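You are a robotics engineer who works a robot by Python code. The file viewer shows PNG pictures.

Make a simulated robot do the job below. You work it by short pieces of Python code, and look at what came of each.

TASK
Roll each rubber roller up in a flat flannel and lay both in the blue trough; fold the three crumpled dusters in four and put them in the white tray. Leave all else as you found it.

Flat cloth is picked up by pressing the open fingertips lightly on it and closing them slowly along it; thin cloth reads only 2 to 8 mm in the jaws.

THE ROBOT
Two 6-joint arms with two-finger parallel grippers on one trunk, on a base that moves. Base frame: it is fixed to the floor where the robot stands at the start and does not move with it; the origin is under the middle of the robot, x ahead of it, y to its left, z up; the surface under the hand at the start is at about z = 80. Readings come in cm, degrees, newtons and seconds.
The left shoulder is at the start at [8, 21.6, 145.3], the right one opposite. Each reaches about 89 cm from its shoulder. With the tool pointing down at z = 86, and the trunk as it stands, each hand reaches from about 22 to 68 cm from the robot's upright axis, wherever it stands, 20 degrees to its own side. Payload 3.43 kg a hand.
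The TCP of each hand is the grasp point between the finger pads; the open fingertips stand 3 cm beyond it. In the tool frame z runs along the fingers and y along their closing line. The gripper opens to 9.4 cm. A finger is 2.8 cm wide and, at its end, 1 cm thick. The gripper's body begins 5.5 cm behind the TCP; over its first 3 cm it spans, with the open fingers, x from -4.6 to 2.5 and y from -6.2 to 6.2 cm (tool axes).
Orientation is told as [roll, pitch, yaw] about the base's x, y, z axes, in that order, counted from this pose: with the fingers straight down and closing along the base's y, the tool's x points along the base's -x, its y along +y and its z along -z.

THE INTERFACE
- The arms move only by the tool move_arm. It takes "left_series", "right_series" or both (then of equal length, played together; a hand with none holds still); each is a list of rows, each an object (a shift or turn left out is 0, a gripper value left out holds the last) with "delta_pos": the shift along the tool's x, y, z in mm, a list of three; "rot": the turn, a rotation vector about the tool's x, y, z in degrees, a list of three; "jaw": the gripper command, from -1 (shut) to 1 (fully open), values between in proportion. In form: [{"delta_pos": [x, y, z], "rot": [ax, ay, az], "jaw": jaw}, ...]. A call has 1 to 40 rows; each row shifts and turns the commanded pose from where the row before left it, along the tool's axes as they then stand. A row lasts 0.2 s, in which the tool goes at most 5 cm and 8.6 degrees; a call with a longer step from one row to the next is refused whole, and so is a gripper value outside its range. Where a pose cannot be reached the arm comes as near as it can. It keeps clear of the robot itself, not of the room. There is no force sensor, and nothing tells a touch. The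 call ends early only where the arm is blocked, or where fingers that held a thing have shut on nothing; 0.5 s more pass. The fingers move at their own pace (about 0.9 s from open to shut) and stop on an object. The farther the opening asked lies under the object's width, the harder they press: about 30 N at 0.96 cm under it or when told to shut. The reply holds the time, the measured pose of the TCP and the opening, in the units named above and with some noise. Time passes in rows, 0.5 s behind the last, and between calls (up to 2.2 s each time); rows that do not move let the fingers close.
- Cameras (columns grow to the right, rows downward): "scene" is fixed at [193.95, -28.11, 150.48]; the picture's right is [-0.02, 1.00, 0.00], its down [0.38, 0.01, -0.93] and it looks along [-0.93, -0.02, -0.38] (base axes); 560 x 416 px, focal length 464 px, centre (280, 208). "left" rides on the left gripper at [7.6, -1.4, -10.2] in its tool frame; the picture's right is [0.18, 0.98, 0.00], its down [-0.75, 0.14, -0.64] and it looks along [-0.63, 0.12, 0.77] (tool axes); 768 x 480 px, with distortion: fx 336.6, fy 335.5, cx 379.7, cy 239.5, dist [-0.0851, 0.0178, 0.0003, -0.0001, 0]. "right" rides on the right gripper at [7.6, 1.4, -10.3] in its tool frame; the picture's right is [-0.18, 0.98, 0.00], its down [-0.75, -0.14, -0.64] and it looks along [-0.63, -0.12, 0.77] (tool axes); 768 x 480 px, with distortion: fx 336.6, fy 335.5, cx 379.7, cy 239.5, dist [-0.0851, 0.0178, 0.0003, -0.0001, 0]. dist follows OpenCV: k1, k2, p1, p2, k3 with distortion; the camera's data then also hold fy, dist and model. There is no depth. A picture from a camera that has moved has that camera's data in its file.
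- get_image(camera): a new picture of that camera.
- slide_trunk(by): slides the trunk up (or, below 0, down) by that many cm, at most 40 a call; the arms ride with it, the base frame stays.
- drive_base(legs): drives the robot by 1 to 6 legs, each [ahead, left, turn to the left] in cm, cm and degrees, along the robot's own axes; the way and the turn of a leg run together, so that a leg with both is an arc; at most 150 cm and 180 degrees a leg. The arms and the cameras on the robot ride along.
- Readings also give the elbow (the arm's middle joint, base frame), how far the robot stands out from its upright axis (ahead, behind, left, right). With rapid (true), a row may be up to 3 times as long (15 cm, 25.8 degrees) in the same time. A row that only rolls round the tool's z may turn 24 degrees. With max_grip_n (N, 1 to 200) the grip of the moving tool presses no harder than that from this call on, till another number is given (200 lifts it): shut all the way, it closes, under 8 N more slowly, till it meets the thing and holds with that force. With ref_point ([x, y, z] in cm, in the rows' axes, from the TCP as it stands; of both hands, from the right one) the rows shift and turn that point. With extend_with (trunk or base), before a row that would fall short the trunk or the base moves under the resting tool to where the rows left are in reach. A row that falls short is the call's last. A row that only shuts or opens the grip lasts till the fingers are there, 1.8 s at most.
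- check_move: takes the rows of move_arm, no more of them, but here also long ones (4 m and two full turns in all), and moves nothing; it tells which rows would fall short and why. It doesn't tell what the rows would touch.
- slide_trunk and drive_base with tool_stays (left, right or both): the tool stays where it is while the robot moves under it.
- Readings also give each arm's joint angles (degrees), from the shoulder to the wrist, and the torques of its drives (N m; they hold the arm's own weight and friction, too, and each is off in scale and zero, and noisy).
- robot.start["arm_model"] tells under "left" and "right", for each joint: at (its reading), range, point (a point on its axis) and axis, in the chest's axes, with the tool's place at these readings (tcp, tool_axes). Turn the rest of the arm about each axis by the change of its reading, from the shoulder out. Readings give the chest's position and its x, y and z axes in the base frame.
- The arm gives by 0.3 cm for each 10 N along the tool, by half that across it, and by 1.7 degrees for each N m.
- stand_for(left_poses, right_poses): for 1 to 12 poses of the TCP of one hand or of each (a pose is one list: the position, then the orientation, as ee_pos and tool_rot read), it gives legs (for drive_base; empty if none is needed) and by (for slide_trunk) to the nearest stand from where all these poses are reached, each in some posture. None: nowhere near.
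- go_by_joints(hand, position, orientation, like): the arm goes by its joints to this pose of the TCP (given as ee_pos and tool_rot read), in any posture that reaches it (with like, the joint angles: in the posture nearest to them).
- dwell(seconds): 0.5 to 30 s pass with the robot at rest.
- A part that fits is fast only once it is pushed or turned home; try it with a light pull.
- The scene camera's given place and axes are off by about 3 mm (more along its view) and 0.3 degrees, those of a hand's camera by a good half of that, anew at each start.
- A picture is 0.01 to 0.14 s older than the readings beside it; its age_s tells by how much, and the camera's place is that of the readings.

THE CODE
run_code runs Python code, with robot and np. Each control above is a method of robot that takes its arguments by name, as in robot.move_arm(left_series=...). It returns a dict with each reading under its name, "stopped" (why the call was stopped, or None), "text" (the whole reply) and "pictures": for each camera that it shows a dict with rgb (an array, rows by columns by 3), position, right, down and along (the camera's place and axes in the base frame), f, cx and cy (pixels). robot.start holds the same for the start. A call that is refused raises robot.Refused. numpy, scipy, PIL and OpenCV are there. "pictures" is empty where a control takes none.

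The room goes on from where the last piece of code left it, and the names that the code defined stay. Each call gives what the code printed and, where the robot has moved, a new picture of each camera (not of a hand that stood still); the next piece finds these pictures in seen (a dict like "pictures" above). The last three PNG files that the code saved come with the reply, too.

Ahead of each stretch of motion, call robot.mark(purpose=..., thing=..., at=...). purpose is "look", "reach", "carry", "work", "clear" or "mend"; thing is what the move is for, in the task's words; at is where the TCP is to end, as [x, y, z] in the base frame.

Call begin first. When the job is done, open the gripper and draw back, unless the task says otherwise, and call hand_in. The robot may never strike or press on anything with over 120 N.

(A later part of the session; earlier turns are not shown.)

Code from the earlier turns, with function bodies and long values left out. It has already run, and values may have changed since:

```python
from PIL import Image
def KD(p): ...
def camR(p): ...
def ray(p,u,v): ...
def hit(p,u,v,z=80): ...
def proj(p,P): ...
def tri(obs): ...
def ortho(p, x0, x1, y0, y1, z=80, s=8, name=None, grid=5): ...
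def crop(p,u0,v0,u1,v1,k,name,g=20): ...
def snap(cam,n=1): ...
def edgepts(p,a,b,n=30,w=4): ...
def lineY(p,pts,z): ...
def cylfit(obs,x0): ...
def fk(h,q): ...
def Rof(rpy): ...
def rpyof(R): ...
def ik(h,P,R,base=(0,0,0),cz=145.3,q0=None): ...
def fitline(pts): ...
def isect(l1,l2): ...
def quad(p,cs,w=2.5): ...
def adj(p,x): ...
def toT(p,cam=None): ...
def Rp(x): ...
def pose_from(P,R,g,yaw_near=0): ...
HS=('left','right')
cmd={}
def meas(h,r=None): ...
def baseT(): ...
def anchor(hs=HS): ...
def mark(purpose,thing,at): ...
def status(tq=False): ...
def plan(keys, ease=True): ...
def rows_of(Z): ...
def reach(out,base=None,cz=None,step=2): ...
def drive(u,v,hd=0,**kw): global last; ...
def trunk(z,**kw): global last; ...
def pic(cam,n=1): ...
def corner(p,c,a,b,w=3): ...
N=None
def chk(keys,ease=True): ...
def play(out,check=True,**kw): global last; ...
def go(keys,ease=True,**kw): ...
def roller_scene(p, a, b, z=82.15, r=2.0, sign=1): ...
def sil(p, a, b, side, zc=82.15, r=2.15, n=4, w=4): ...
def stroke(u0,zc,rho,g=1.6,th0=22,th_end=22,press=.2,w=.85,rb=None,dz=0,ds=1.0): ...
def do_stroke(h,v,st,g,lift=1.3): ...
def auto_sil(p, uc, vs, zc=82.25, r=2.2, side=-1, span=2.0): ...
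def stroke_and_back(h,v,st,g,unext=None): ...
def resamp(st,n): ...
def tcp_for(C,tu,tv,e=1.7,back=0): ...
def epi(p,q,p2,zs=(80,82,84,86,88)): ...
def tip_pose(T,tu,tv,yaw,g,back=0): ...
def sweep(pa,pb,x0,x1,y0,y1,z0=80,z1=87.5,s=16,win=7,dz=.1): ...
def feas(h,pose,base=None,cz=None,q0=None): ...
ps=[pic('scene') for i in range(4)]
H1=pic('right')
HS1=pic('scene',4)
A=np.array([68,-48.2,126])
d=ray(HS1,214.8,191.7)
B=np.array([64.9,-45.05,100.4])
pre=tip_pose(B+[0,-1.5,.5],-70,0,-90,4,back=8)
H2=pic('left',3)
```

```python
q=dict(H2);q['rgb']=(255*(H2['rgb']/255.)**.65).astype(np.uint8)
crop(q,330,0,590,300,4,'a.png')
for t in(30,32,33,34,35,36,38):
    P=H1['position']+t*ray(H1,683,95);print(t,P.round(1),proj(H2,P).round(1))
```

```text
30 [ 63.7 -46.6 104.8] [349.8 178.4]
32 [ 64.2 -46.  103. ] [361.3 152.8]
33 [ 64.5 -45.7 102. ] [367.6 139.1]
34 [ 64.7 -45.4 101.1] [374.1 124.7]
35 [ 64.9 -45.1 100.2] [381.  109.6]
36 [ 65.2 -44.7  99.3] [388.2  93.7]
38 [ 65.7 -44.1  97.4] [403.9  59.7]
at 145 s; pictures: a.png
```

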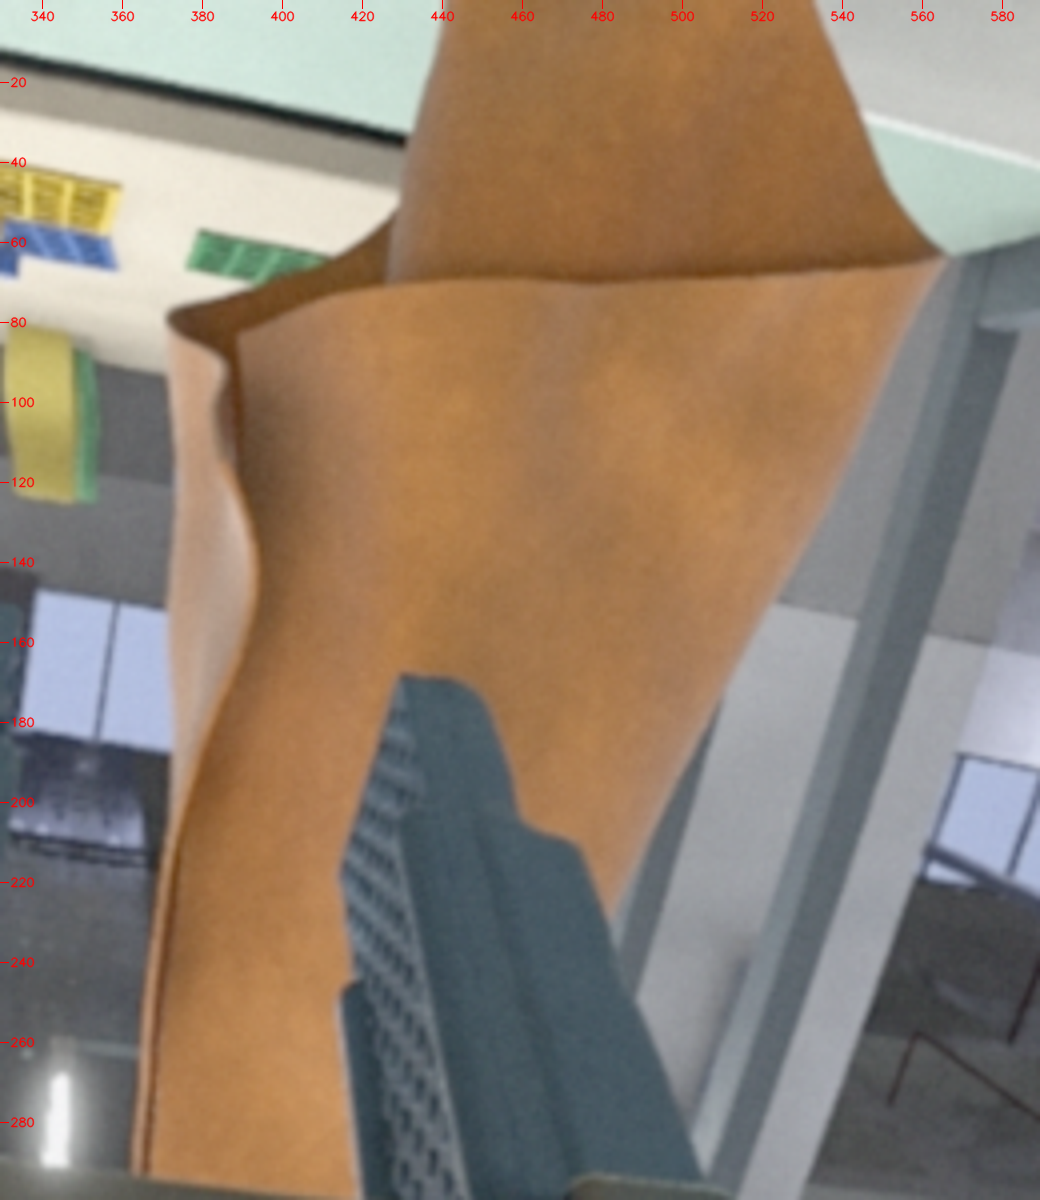

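```python
print('B',tri([(H1,683,95),(H2,386,91)]),tri([(HS1,214.8,191.7),(H2,386,91)]))
print('fold',tri([(HS1,212,207),(H2,567,65)]))
print('Bside',tri([(H1,722,0),(H2,372,80)]))
d=ray(H2,389,82)
for t in(14,15,16,17,18,19,20,22):
    P=H2['position']+t*d;print(t,P.round(1),np.linalg.norm(P-A).round(1),proj(HS1,P).round(1),proj(H1,P).round(1))
crop(pic('scene',6),195,150,230,225,14,'a.png',5)
```

```text
B (array([ 65.12, -44.72,  99.19]), [0.09, 0.09]) (array([ 64.84, -45.  ,  99.72]), [0.61, 0.61])
fold (array([ 73.76, -43.21,  97.47]), [1.47, 1.47])
Bside (array([ 64.71, -50.92,  98.15]), [0.42, 0.42])
14 [ 64.6 -38.   99.4] 28.7 [237.2 195.3] [663.3 172.5]
15 [ 64.7 -39.   99.3] 28.4 [234.  195.5] [666.5 161.9]
16 [ 64.8 -40.   99.2] 28.2 [230.9 195.8] [669.9 150.9]
17 [ 64.8 -41.   99.1] 28.1 [227.7 196.1] [673.3 139.6]
18 [ 64.9 -42.   99. ] 27.9 [224.5 196.4] [676.9 127.9]
19 [ 65.  -43.   98.9] 27.8 [221.4 196.7] [680.5 115.7]
20 [ 65.1 -43.9  98.7] 27.7 [218.2 197. ] [684.2 103.2]
22 [ 65.2 -45.9  98.5] 27.7 [211.9 197.6] [692.1  76.6]
at 145 s; pictures: a.png
```

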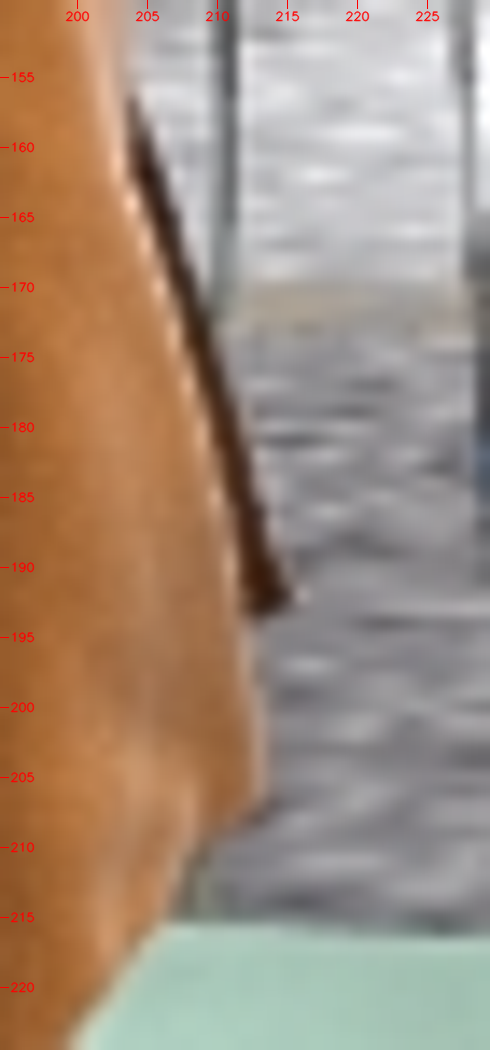

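```python
Sx=pic('scene',4)
for h in HS:
    m=meas(h);print(h,proj(Sx,m[:3]+3*Rp(m)[:,2]).round(1))
a=crop(Sx,220,165,270,200,14,None,5);b=crop(Sx,175,90,225,125,14,None,5);Image.fromarray(np.hstack([a,b])).save('b.png')
T=[64.6,-46.5,100.2]
go([dict(l=tip_pose(T,-70,0,-90,3.2,back=2.5),v=2.5),dict(l=tip_pose(T,-70,0,-90,3.2),v=1)])
H3=pic('left',2);q=dict(H3);q['rgb']=(255*(H3['rgb']/255.)**.65).astype(np.uint8);crop(q,290,60,530,300,4,'a.png');status()
```

```text
left [232.8 182.9]
right [195.8 110.8]
l meas [64.61, -43.78, 101.13, -69.8, -0.11, -89.87, 3.19] err [0.01, -0.1, -0.1, 0.2, -0.11, 0.13]
r meas [65.72, -48.14, 127.68, -0.19, -54.8, 89.8, 0.19] err [0.17, -0.14, -0.04, -0.19, 0.2, -0.2]
t 147.0 base [ 14.  -46.   -0.2] cz 145.3 stopped None
at 147 s; pictures: scene, left, b.png, a.png
```

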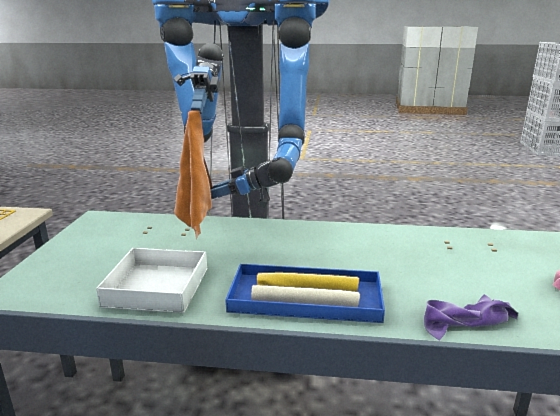

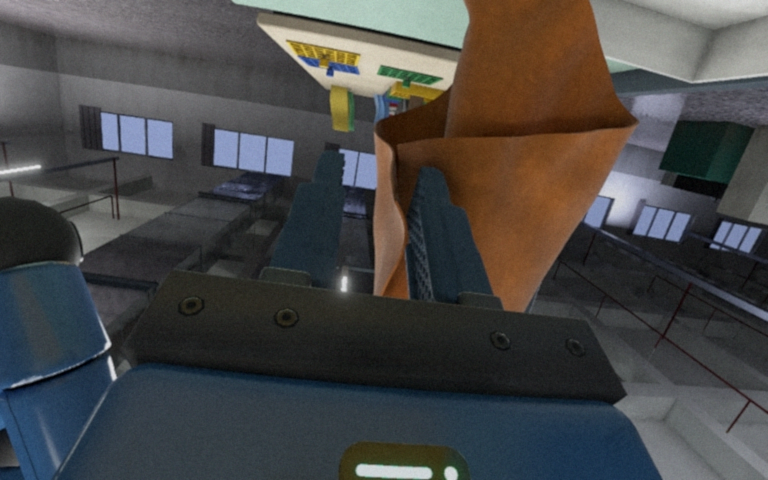

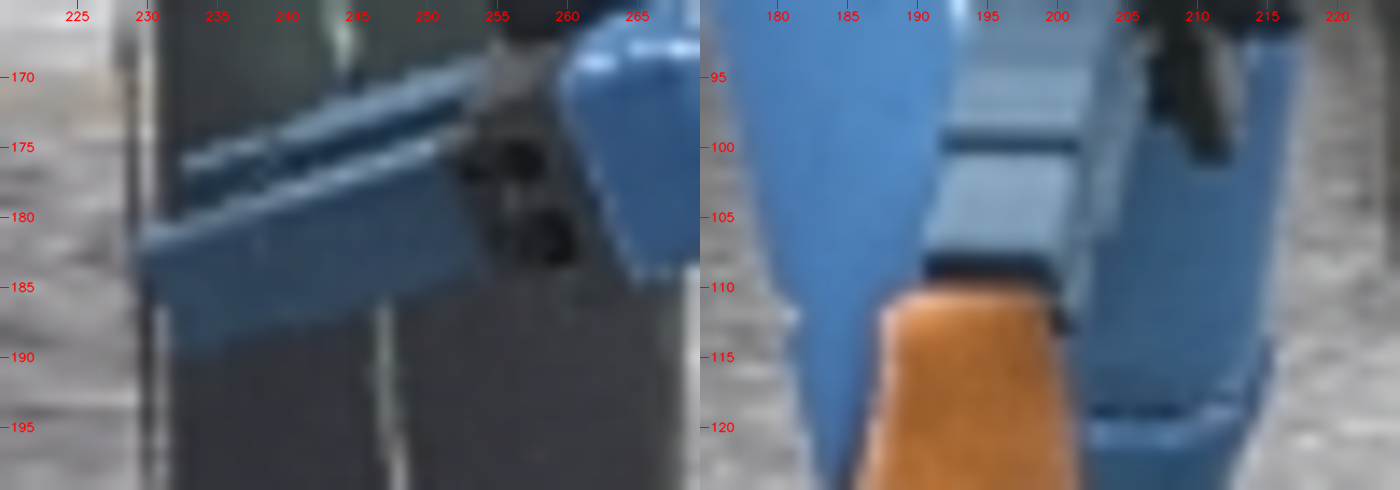

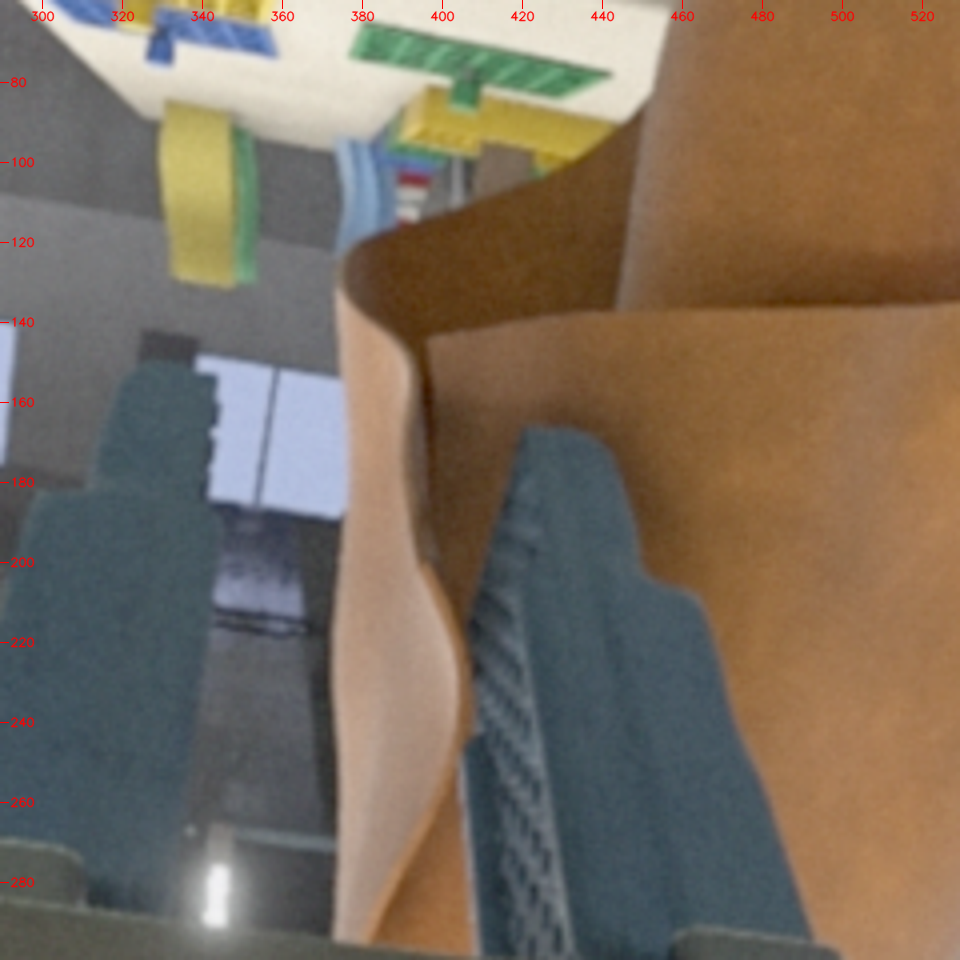

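```python
m=meas('left');Rl=Rp(m)
for nm,a,b in(('D',(389,82),(396,143.5)),('bump',(393.5,141),(405,226)),('B?',(386,91),(392,148)),('side',(372,80),(374,128)),('fold',(567,65),(639,121))):
    P,e=tri([(H2,*a),(H3,*b)]);print(nm,P,e,'tool',(Rl.T@(P-m[:3])).round(2),'scene',proj(Sx,P).round(1),'right',proj(H1,P).round(1))
H4=pic('right',2);crop(H4,560,0,768,200,5,'a.png');print(proj(H4,m[:3]+3*Rl[:,2]))
```

```text
D [ 65.31 -47.75  98.32] [0.02, 0.02] tool [1.27 0.7  4.7 ] scene [206.2 198.1] right [700.3  50.4]
bump [ 66.21 -46.45 101.9 ] [0.05, 0.05] tool [-1.65  1.6   2.24] scene [208.8 188.4] right [660.5  80. ]
B? [ 65.39 -49.94  98.71] [0.0, 0.0] tool [0.14 0.77 6.62] scene [199.2 196.7] right [708.6  17.9]
side [ 64.36 -52.27  97.9 ] [0.03, 0.03] tool [ 0.1  -0.26  9.08] scene [193.1 197.6] right [749.4 -27.3]
fold [ 76.66 -47.09  95.03] [0.01, 0.01] tool [ 4.57 12.05  5.23] scene [198.8 222.6] right [578.9  41.5]
[696.07473246  73.98818752]
at 147 s; pictures: a.png
```

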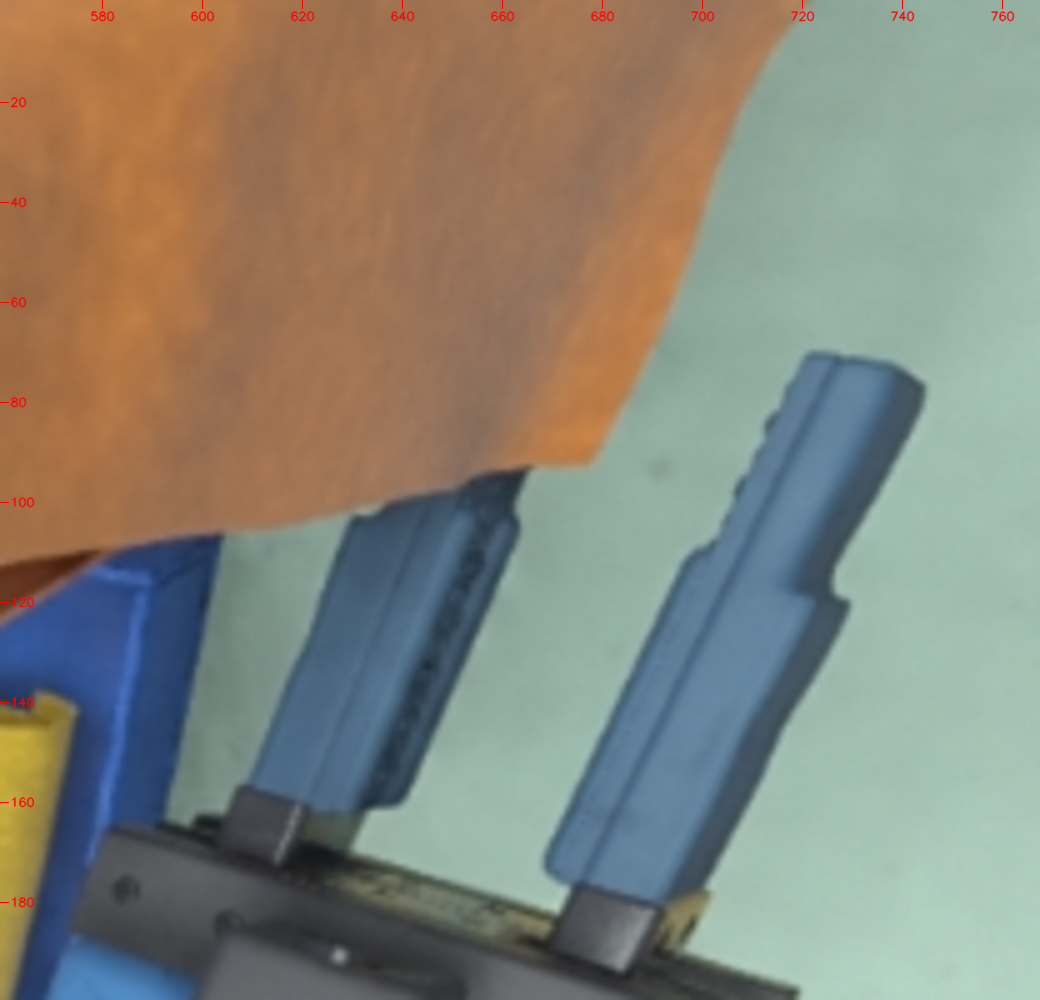

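```python
c=cmd['left']
go([dict(l=[c[0]+.7,c[1]-.25,c[2]-.1,N,N,N,0],n=5),dict(l=[N],n=2)],ease=False);status()
H3=pic('left',2);q=dict(H3);q['rgb']=(255*(H3['rgb']/255.)**.65).astype(np.uint8);crop(q,290,60,530,300,3,'a.png')
```

```text
l meas [65.36, -44.05, 101.07, -69.8, 0.02, -89.91, 0.19] err [0.06, -0.12, -0.06, 0.2, 0.02, 0.09]
r meas [65.73, -48.16, 127.68, -0.12, -54.8, 89.75, 0.19] err [0.19, -0.16, -0.04, -0.12, 0.2, -0.25]
t 148.5 base [ 14.  -46.   -0.2] cz 145.3 stopped None
at 149 s; pictures: scene, left, a.png
```

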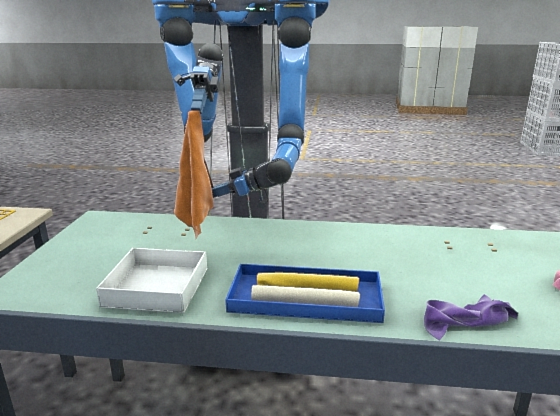

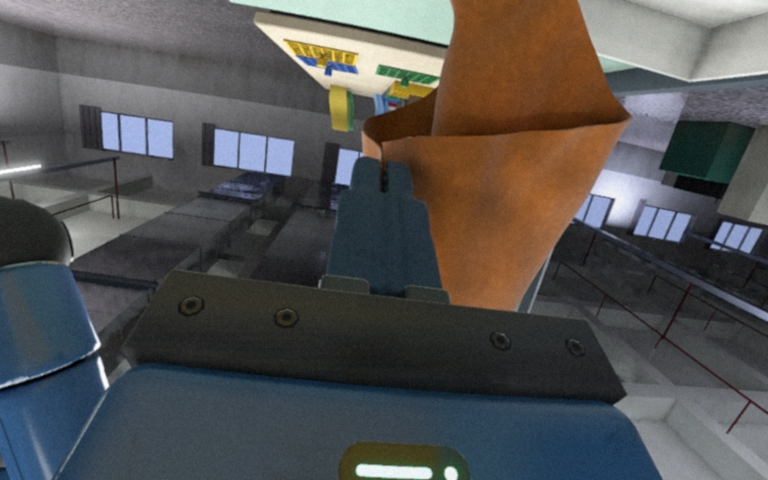

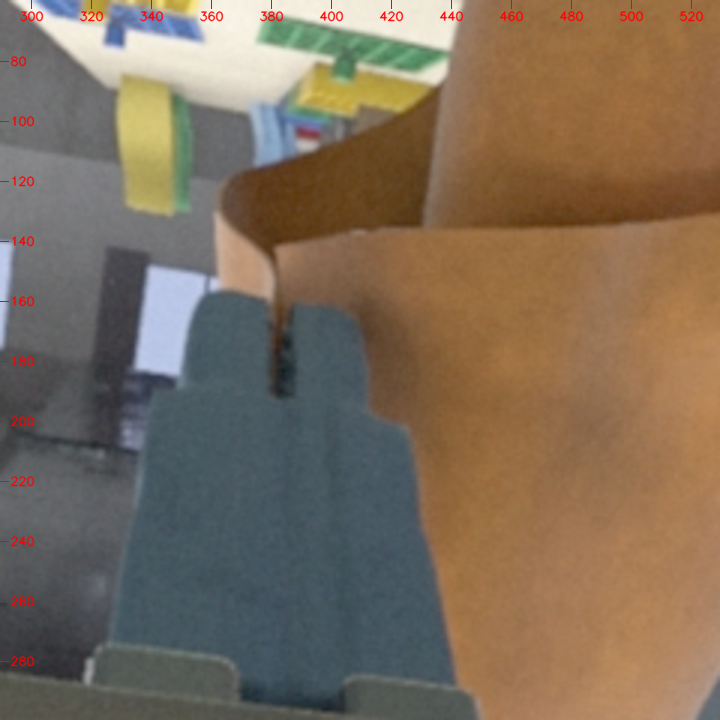

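```python
def tips(h): return cmd[h][:3]+3*Rp(cmd[h])[:,2]
def tipdist(out):
    P=[np.array([z[:3]+3*Rp(z)[:,2] for z in out[h]]) for h in HS];return np.linalg.norm(P[0]-P[1],axis=1)
print(tips('left'),tips('right'))
keys=[]
for f in(.25,.5,.75,1):
    a=np.radians(87*(1-f));mid=np.array([66.7,-47.4,113])*(1-f)+f*np.array([64,-41,112.5]);hv=12.5*np.array([.1*(1-f),-np.cos(a),np.sin(a)])
    keys.append(dict(l=tip_pose(mid-hv,-70*(1-f)-15*f,-38*f,-90,0),r=tip_pose(mid+hv,15*f,-55*(1-f)-38*f,90-180*f,0)))
out=plan(keys);print(tipdist(out).round(1),len(out['left']))
mark('work','spread the orange duster',keys[-1]['l'])
play(out);status(True)
crop(pic('scene'),130,90,330,290,5,'a.png')
```

```text
[ 65.3  -46.75 100.1 ] [ 68. -48. 126.]
[26.1 25.8 25.6 25.4 25.2 25.1 25.1 25.1 25.  25.  25.  25.  25.  25.
 25.  25.  25.  25.  25.1 25.  24.9 24.8 24.7 24.7 24.8 24.9 25. ] 27
l meas [62.24, -27.87, 114.68, -14.92, -38.12, -89.87, 0.19] err [0.06, -0.09, -0.09, 0.08, -0.12, 0.13] tq [-0.36, 4.6, 0.54, 8.76, 0.3, 1.14, 0.11]
r meas [62.29, -54.37, 114.78, 14.91, -37.99, -89.98, 0.19] err [0.11, -0.15, 0.01, -0.09, 0.01, 0.02] tq [-0.38, 7.92, 0.34, 7.17, 0.02, 0.73, -0.15]
t 154.2 base [ 13.9 -46.   -0.2] cz 145.3 stopped None
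at 155 s; pictures: scene, right, left, a.png
```

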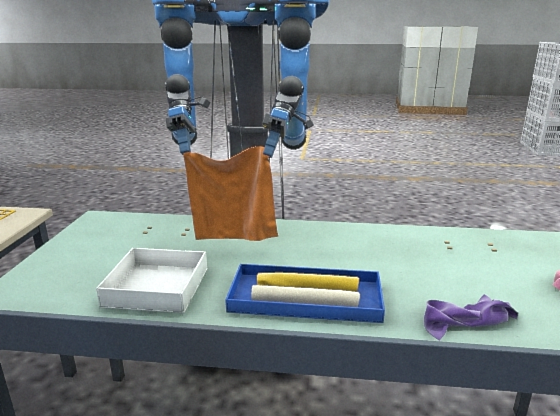

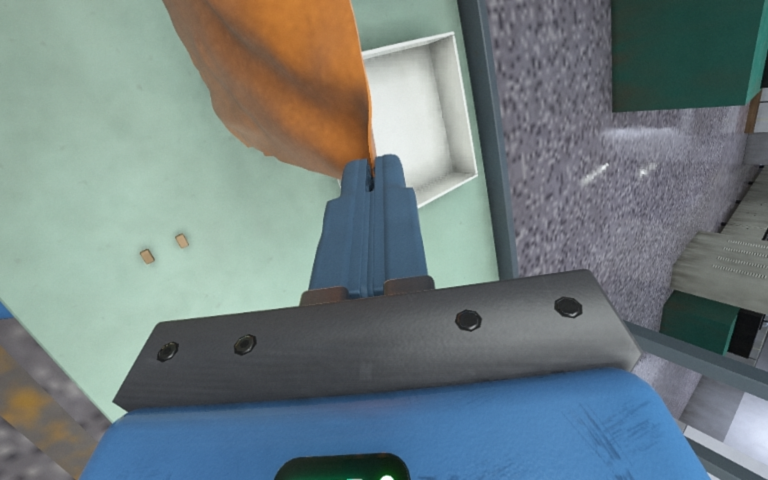

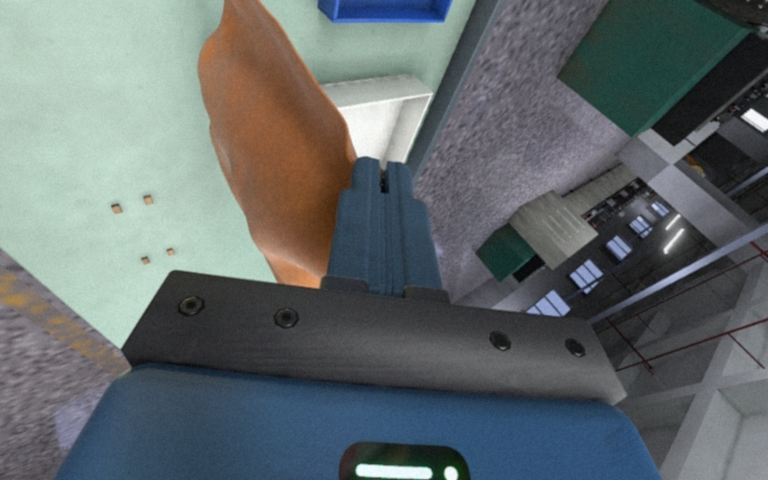

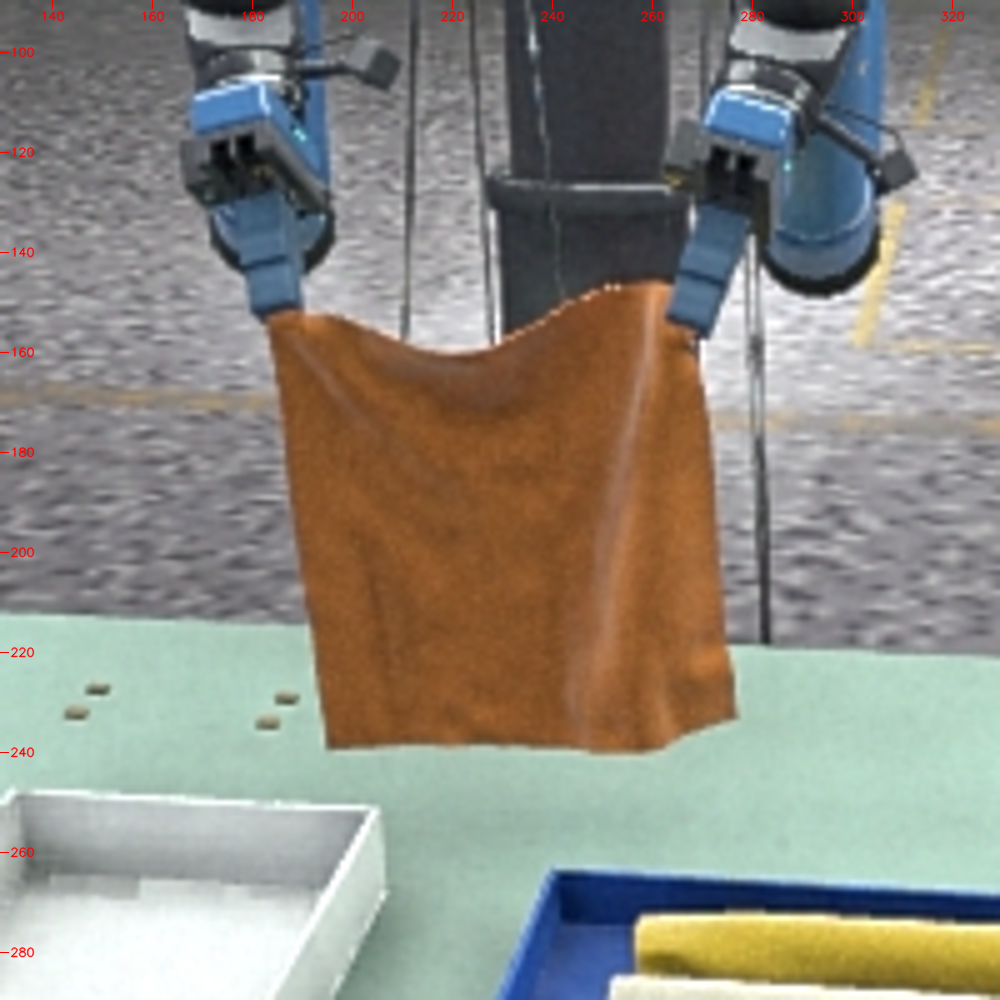

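```python
def lowest(x):
    R=Rp(x);g=x[6]/2;pts=[[a,b*(g+c),d] for a in(-1.4,1.4) for b in(-1,1) for c,d in((1,3),(1.7,0))]
    body=[[a,b,d] for a in(-4.6,2.5) for b in(-6.2,6.2) for d in(-5.5,-8.5)]+[[a,b,d] for a in(6,10.5) for b in(-3.5,3.5) for d in(-9,-13)]
    return round(float((x[:3]+np.array(pts)@R.T)[:,2].min()),2),round(float((x[:3]+np.array(body)@R.T)[:,2].min()),2)
def both(u,z,tv,vc=-41,hw=13,g=0,tl=5,tr=22,yl=-90,yr=-90,**k): return dict(l=tip_pose([u,vc+hw,z],tl,tv,yl,g),r=tip_pose([u,vc-hw,z],tr,tv,yr,g),**k)
e=both(58.5,81.7,-45);print(lowest(np.array(e['l'])),lowest(np.array(e['r'])))
keys=[both(56,108.8,-36,v=1.6),both(57.5,106.5,-34,n=3),both(63,102.3,-30,v=1.6),both(72.5,93.5,-30,v=1.8)]
print(chk(keys+[both(66,88,-38),e])['text'][:400])
mark('work','lay the orange duster down for its first fold',keys[-1]['l'])
go(keys);status()
Sx=pic('scene',3);Lp=pic('left',2);Rq=pic('right',2)
crop(Sx,150,170,330,290,6,'a.png')
Image.fromarray(np.hstack([ortho(Lp,48,78,-62,-22,80.1,18,None,2),ortho(Rq,48,78,-62,-22,80.1,18,None,2)])).save('b.png')
```

```text
(80.88, 82.94) (80.54, 81.33)
every row is in reach
l meas [71.04, -28.38, 95.95, 4.99, -30.32, -89.88, 0.19] err [0.04, -0.13, -0.14, -0.01, -0.32, 0.12]
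r meas [71.1, -55.17, 95.82, 22.03, -29.98, -89.86, 0.19] err [0.06, -0.1, -0.07, 0.03, 0.02, 0.14]
t 161.7 base [ 14.  -46.   -0.2] cz 145.3 stopped None
at 162 s; pictures: scene, right, left, a.png, b.png
```

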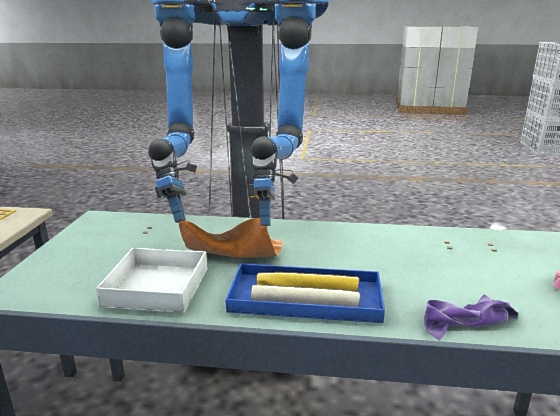

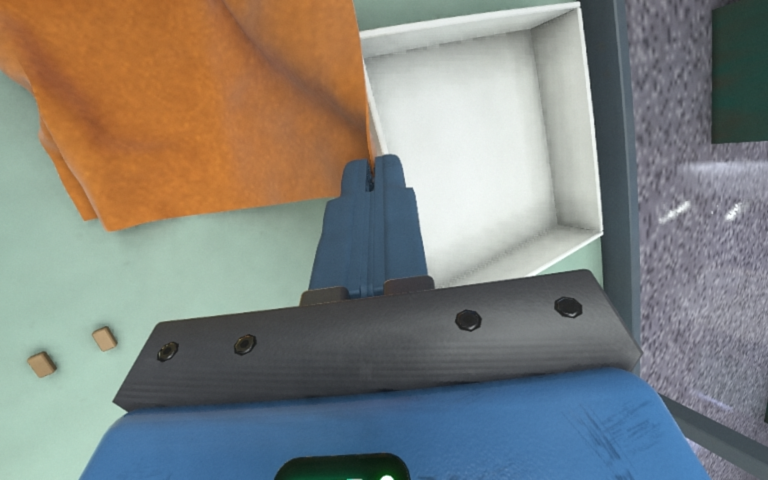

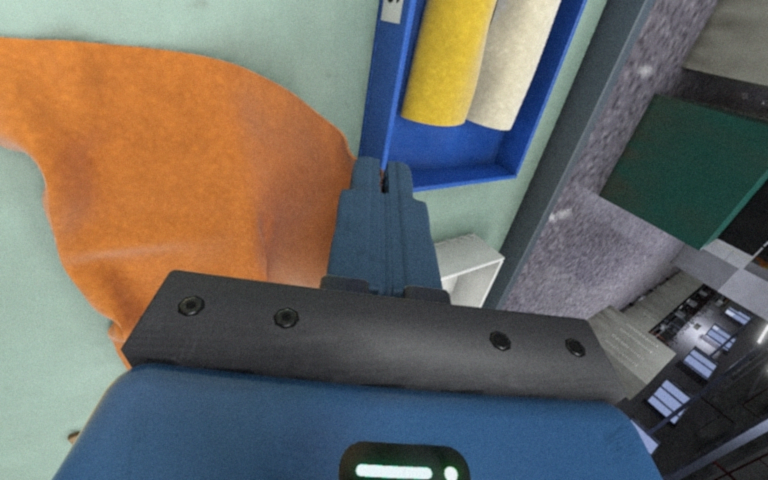

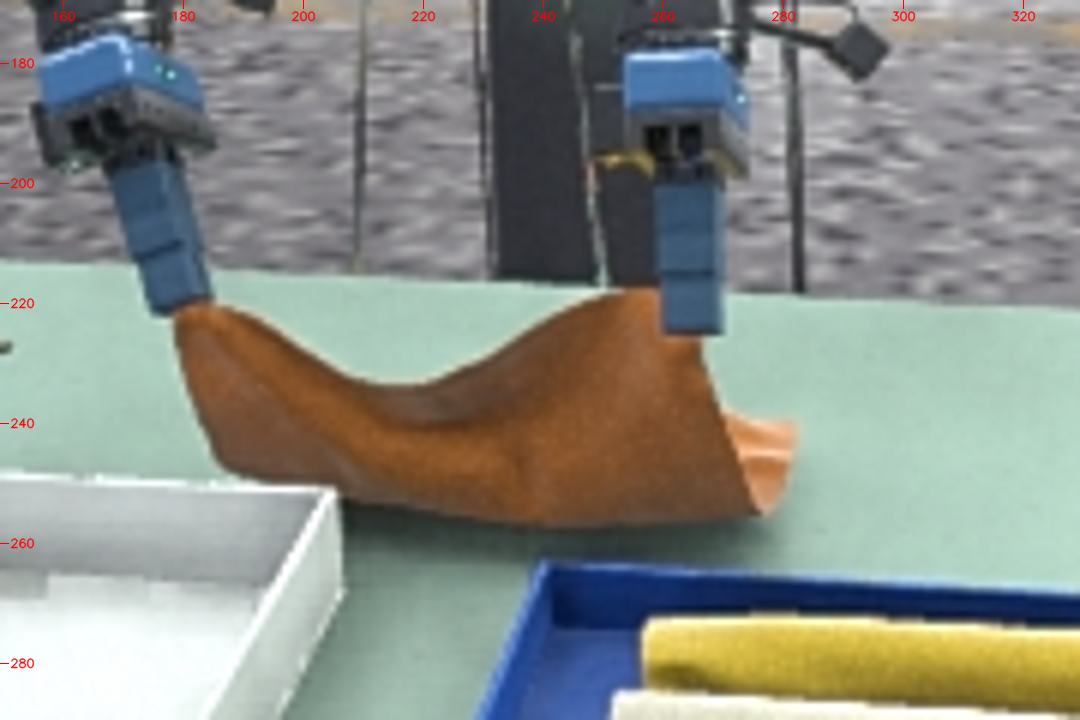

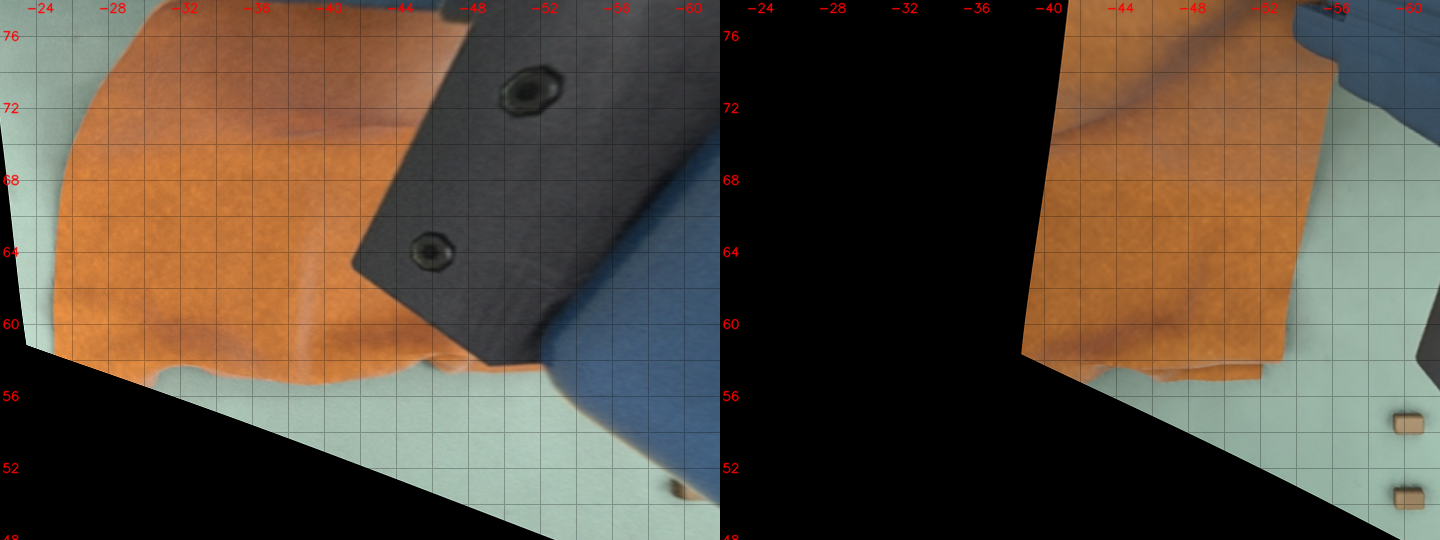

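```python
go([both(74.5,97.2,-30,hw=13.4,tl=14,v=1.2)]);status(True)
Sx=pic('scene',3);Lp=pic('left',2);Rq=pic('right',2)
crop(Sx,150,170,330,290,5,'a.png')
Image.fromarray(np.hstack([ortho(Lp,48,78,-62,-22,80.1,18,None,2),ortho(Rq,48,78,-62,-22,80.1,18,None,2)])).save('b.png')
```

```text
l meas [73.13, -28.4, 99.65, 14.02, -29.79, -89.83, 0.19] err [0.12, -0.1, -0.06, 0.02, 0.21, 0.17] tq [-1.33, 7.43, 0.64, 10.06, -0.33, 0.82, 0.16]
r meas [73.1, -55.56, 99.56, 22.03, -29.88, -89.84, 0.19] err [0.06, -0.09, -0.03, 0.03, 0.12, 0.16] tq [-0.36, 12.18, 0.28, 8.35, 0.35, 0.53, -0.07]
t 163.1 base [ 14.  -46.   -0.2] cz 145.3 stopped None
at 163 s; pictures: scene, right, left, a.png, b.png
```

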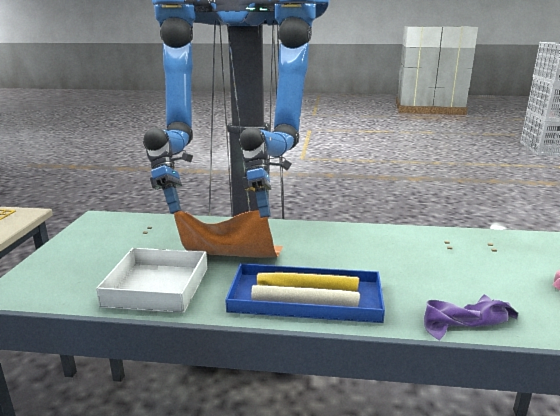

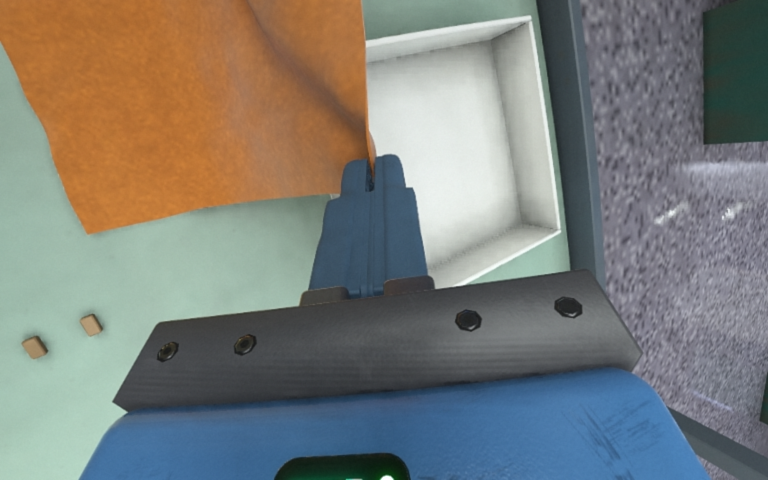

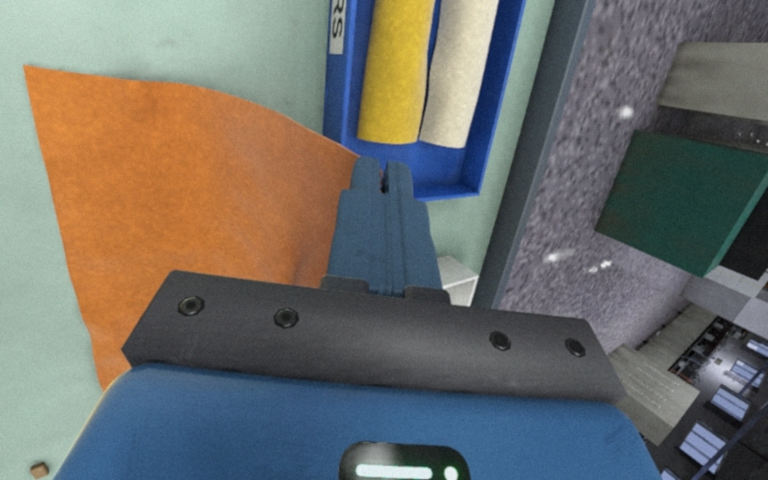

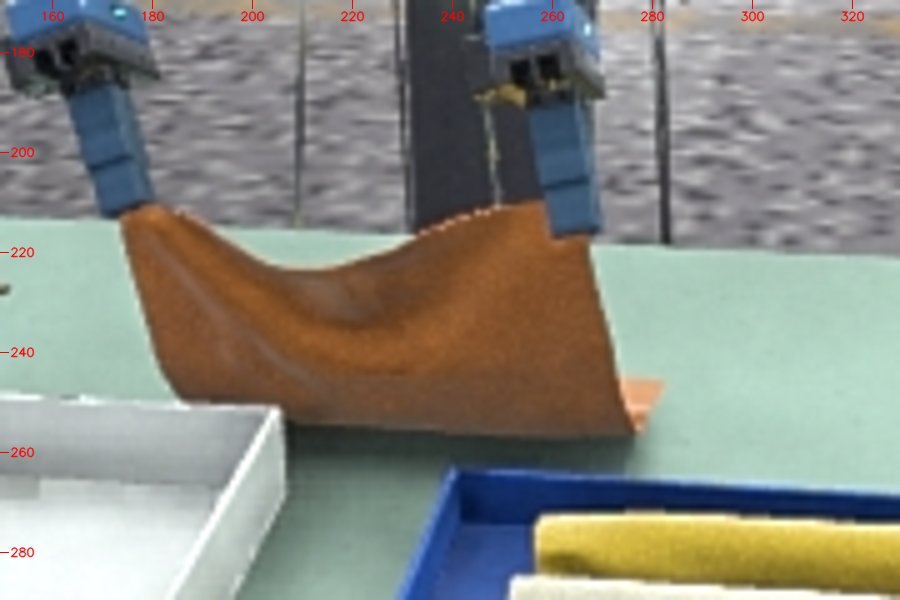

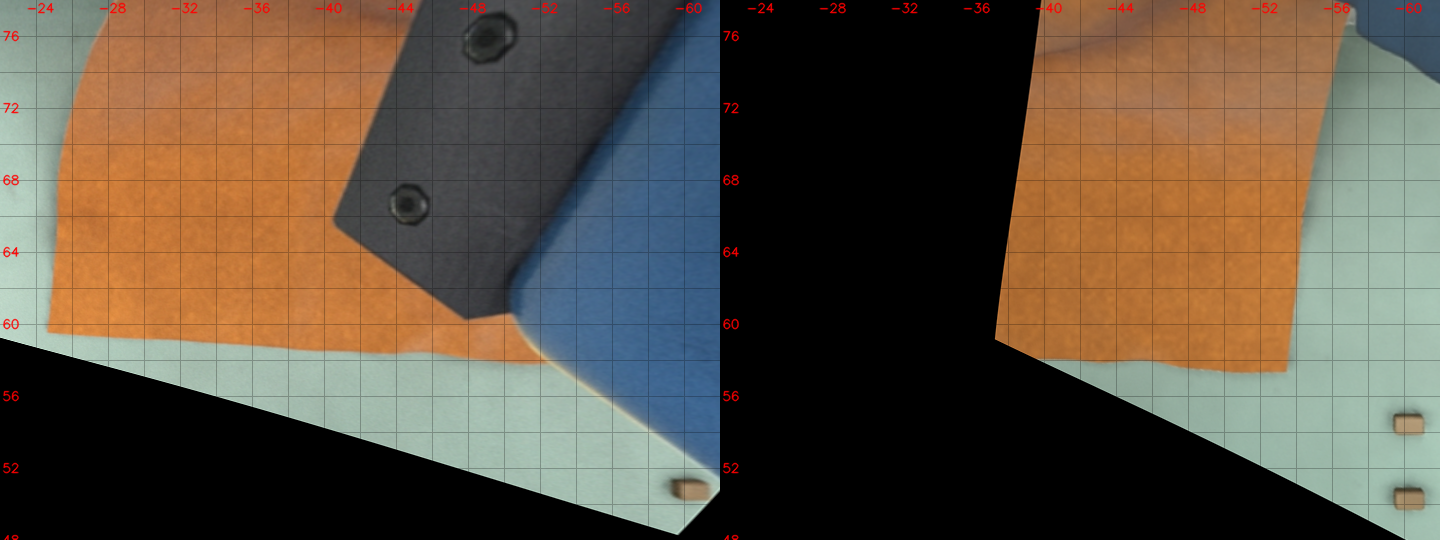

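```python
def lean(T,psi,beta,yaw0,g,back=0):
    # fingers lean by beta toward the compass direction psi (0 = away from the robot); yaw0 is the yaw for psi = 0
    a=np.radians(psi);return tip_pose(T,beta*np.sin(a),-beta*np.cos(a),yaw0+psi,g,back)
TL=np.array([61.3,-25.15,81.5]);TR=np.array([58.9,-52.0,81.5]);fw=np.array([.998,-.07,0])
keys=[dict(l=tip_pose([74,-26.8,93.3],14,-32,-88,0),r=tip_pose([73,-53.6,93.3],22,-32,-84,0),v=1.8),
      dict(l=lean(TL+7*fw+[0,0,7.5],16,40,-90,0),r=lean(TR+7*fw+[0,0,7.5],30,42,-90,0),v=1.8),
      dict(l=lean(TL+2*fw+[0,0,3],16,45,-90,0),r=lean(TR+2*fw+[0,0,3],35,45,-90,0),v=1.6),
      dict(l=lean(TL,16,46,-90,0),r=lean(TR,35,46,-90,0),v=1.2)]
print([lowest(np.array(keys[-1][k])) for k in 'lr'],tipdist(plan(keys)).round(1))
mark('work','fold the orange duster in half',keys[-1]['l'])
go(keys);status(True)
Sx=pic('scene',3);Lp=pic('left',2);Rq=pic('right',2)
crop(Sx,150,170,330,290,5,'a.png')
```

```text
[(80.78, 82.94), (80.78, 82.94)] [26.8 26.8 26.8 26.8 26.8 26.9 26.9 26.9 27.  27.  27.  27.  27.  27.
 27.  27.  27.  27. ]
l meas [59.25, -25.84, 83.49, 12.55, -44.05, -74.24, 0.19] err [0.02, -0.1, -0.09, -0.13, 0.17, -0.24] tq [-0.61, 2.12, 0.62, 10.56, -0.29, 0.79, 0.09]
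r meas [57.1, -53.3, 83.61, 26.39, -37.56, -55.33, 0.19] err [-0.04, -0.06, 0.03, 0.0, 0.12, -0.33] tq [-0.36, 2.93, 0.35, 8.09, 0.26, 0.59, -0.17]
t 167.2 base [ 14.  -46.   -0.2] cz 145.3 stopped None
at 167 s; pictures: scene, right, left, a.png
```

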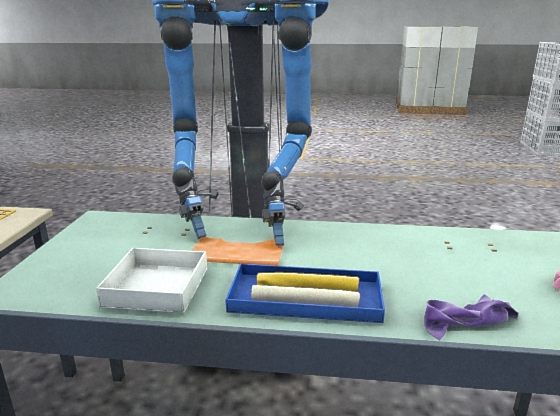

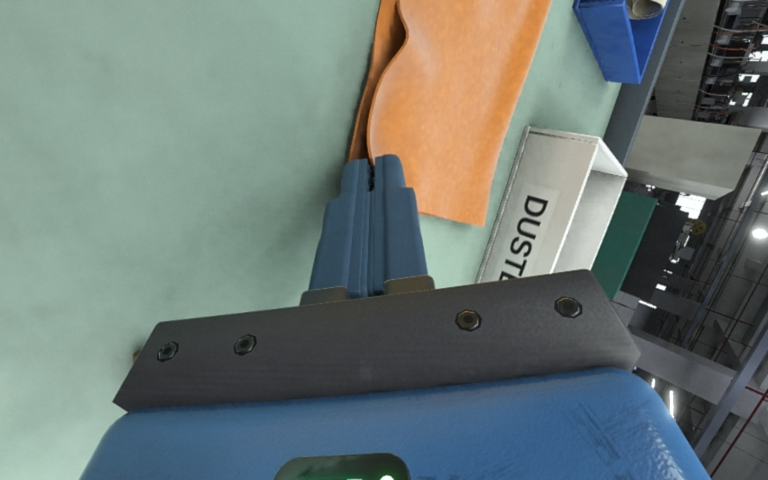

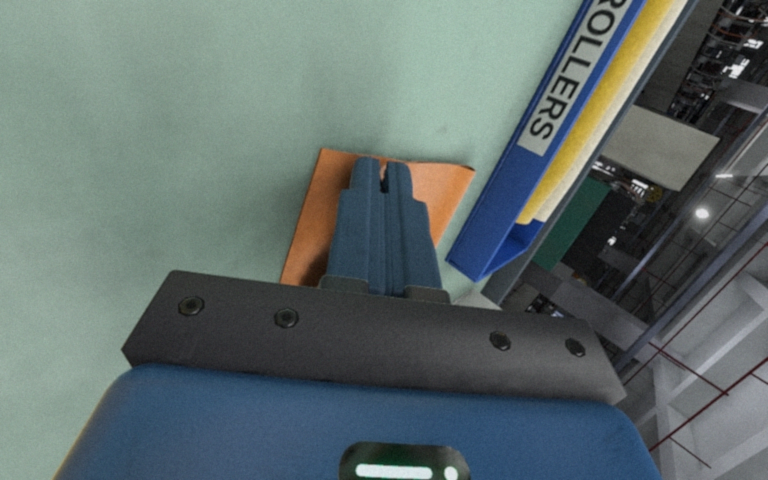

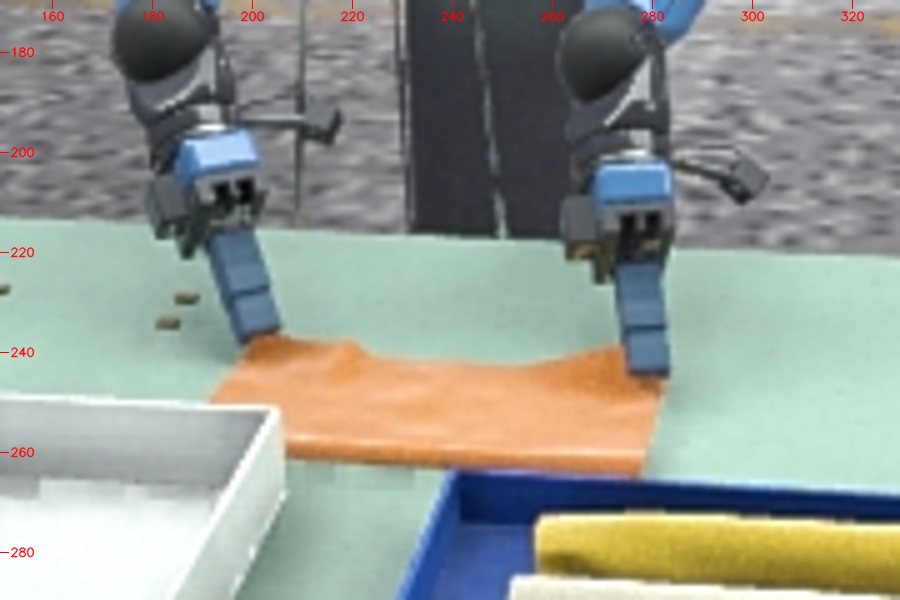

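```python
mark('clear','orange duster',[60,-39,92])
keys=[dict(l=lean(TL,16,46,-90,1.3),r=lean(TR,35,46,-90,1.3),n=3),dict(l=[N],r=[N],n=1),
      dict(l=lean(TL+[-2.6,-.5,.8],16,46,-90,1.5),r=lean(TR+[-2.2,-1.5,.9],35,46,-90,1.5),v=1.1),
      dict(l=lean(TL+[-4,2,6],10,36,-85,2.5),r=lean(TR+[-2.5,0,6],30,32,-75,2.5),v=3),
      dict(l=[58,-16,93,-10,-10,-60,4],r=[62,-39,93,0,0,-4,5],v=4)]
go(keys);status()
Sx=pic('scene',3);Lp=pic('left',2);Rq=pic('right',2)
crop(Sx,150,190,330,290,5,'a.png')
Image.fromarray(np.hstack([ortho(Lp,52,78,-58,-20,80.3,20,None,2),ortho(Rq,52,78,-58,-20,80.3,20,None,2)])).save('b.png')
```

```text
l meas [58.02, -16.1, 92.97, -9.93, -10.03, -60.05, 3.86] err [0.02, -0.1, -0.03, 0.07, -0.03, -0.05]
r meas [61.94, -39.06, 93.1, 0.01, 0.1, -4.1, 4.86] err [-0.06, -0.06, 0.1, 0.01, 0.1, -0.1]
t 171.6 base [ 13.9 -46.1  -0.2] cz 145.3 stopped None
at 172 s; pictures: scene, right, left, a.png, b.png
```

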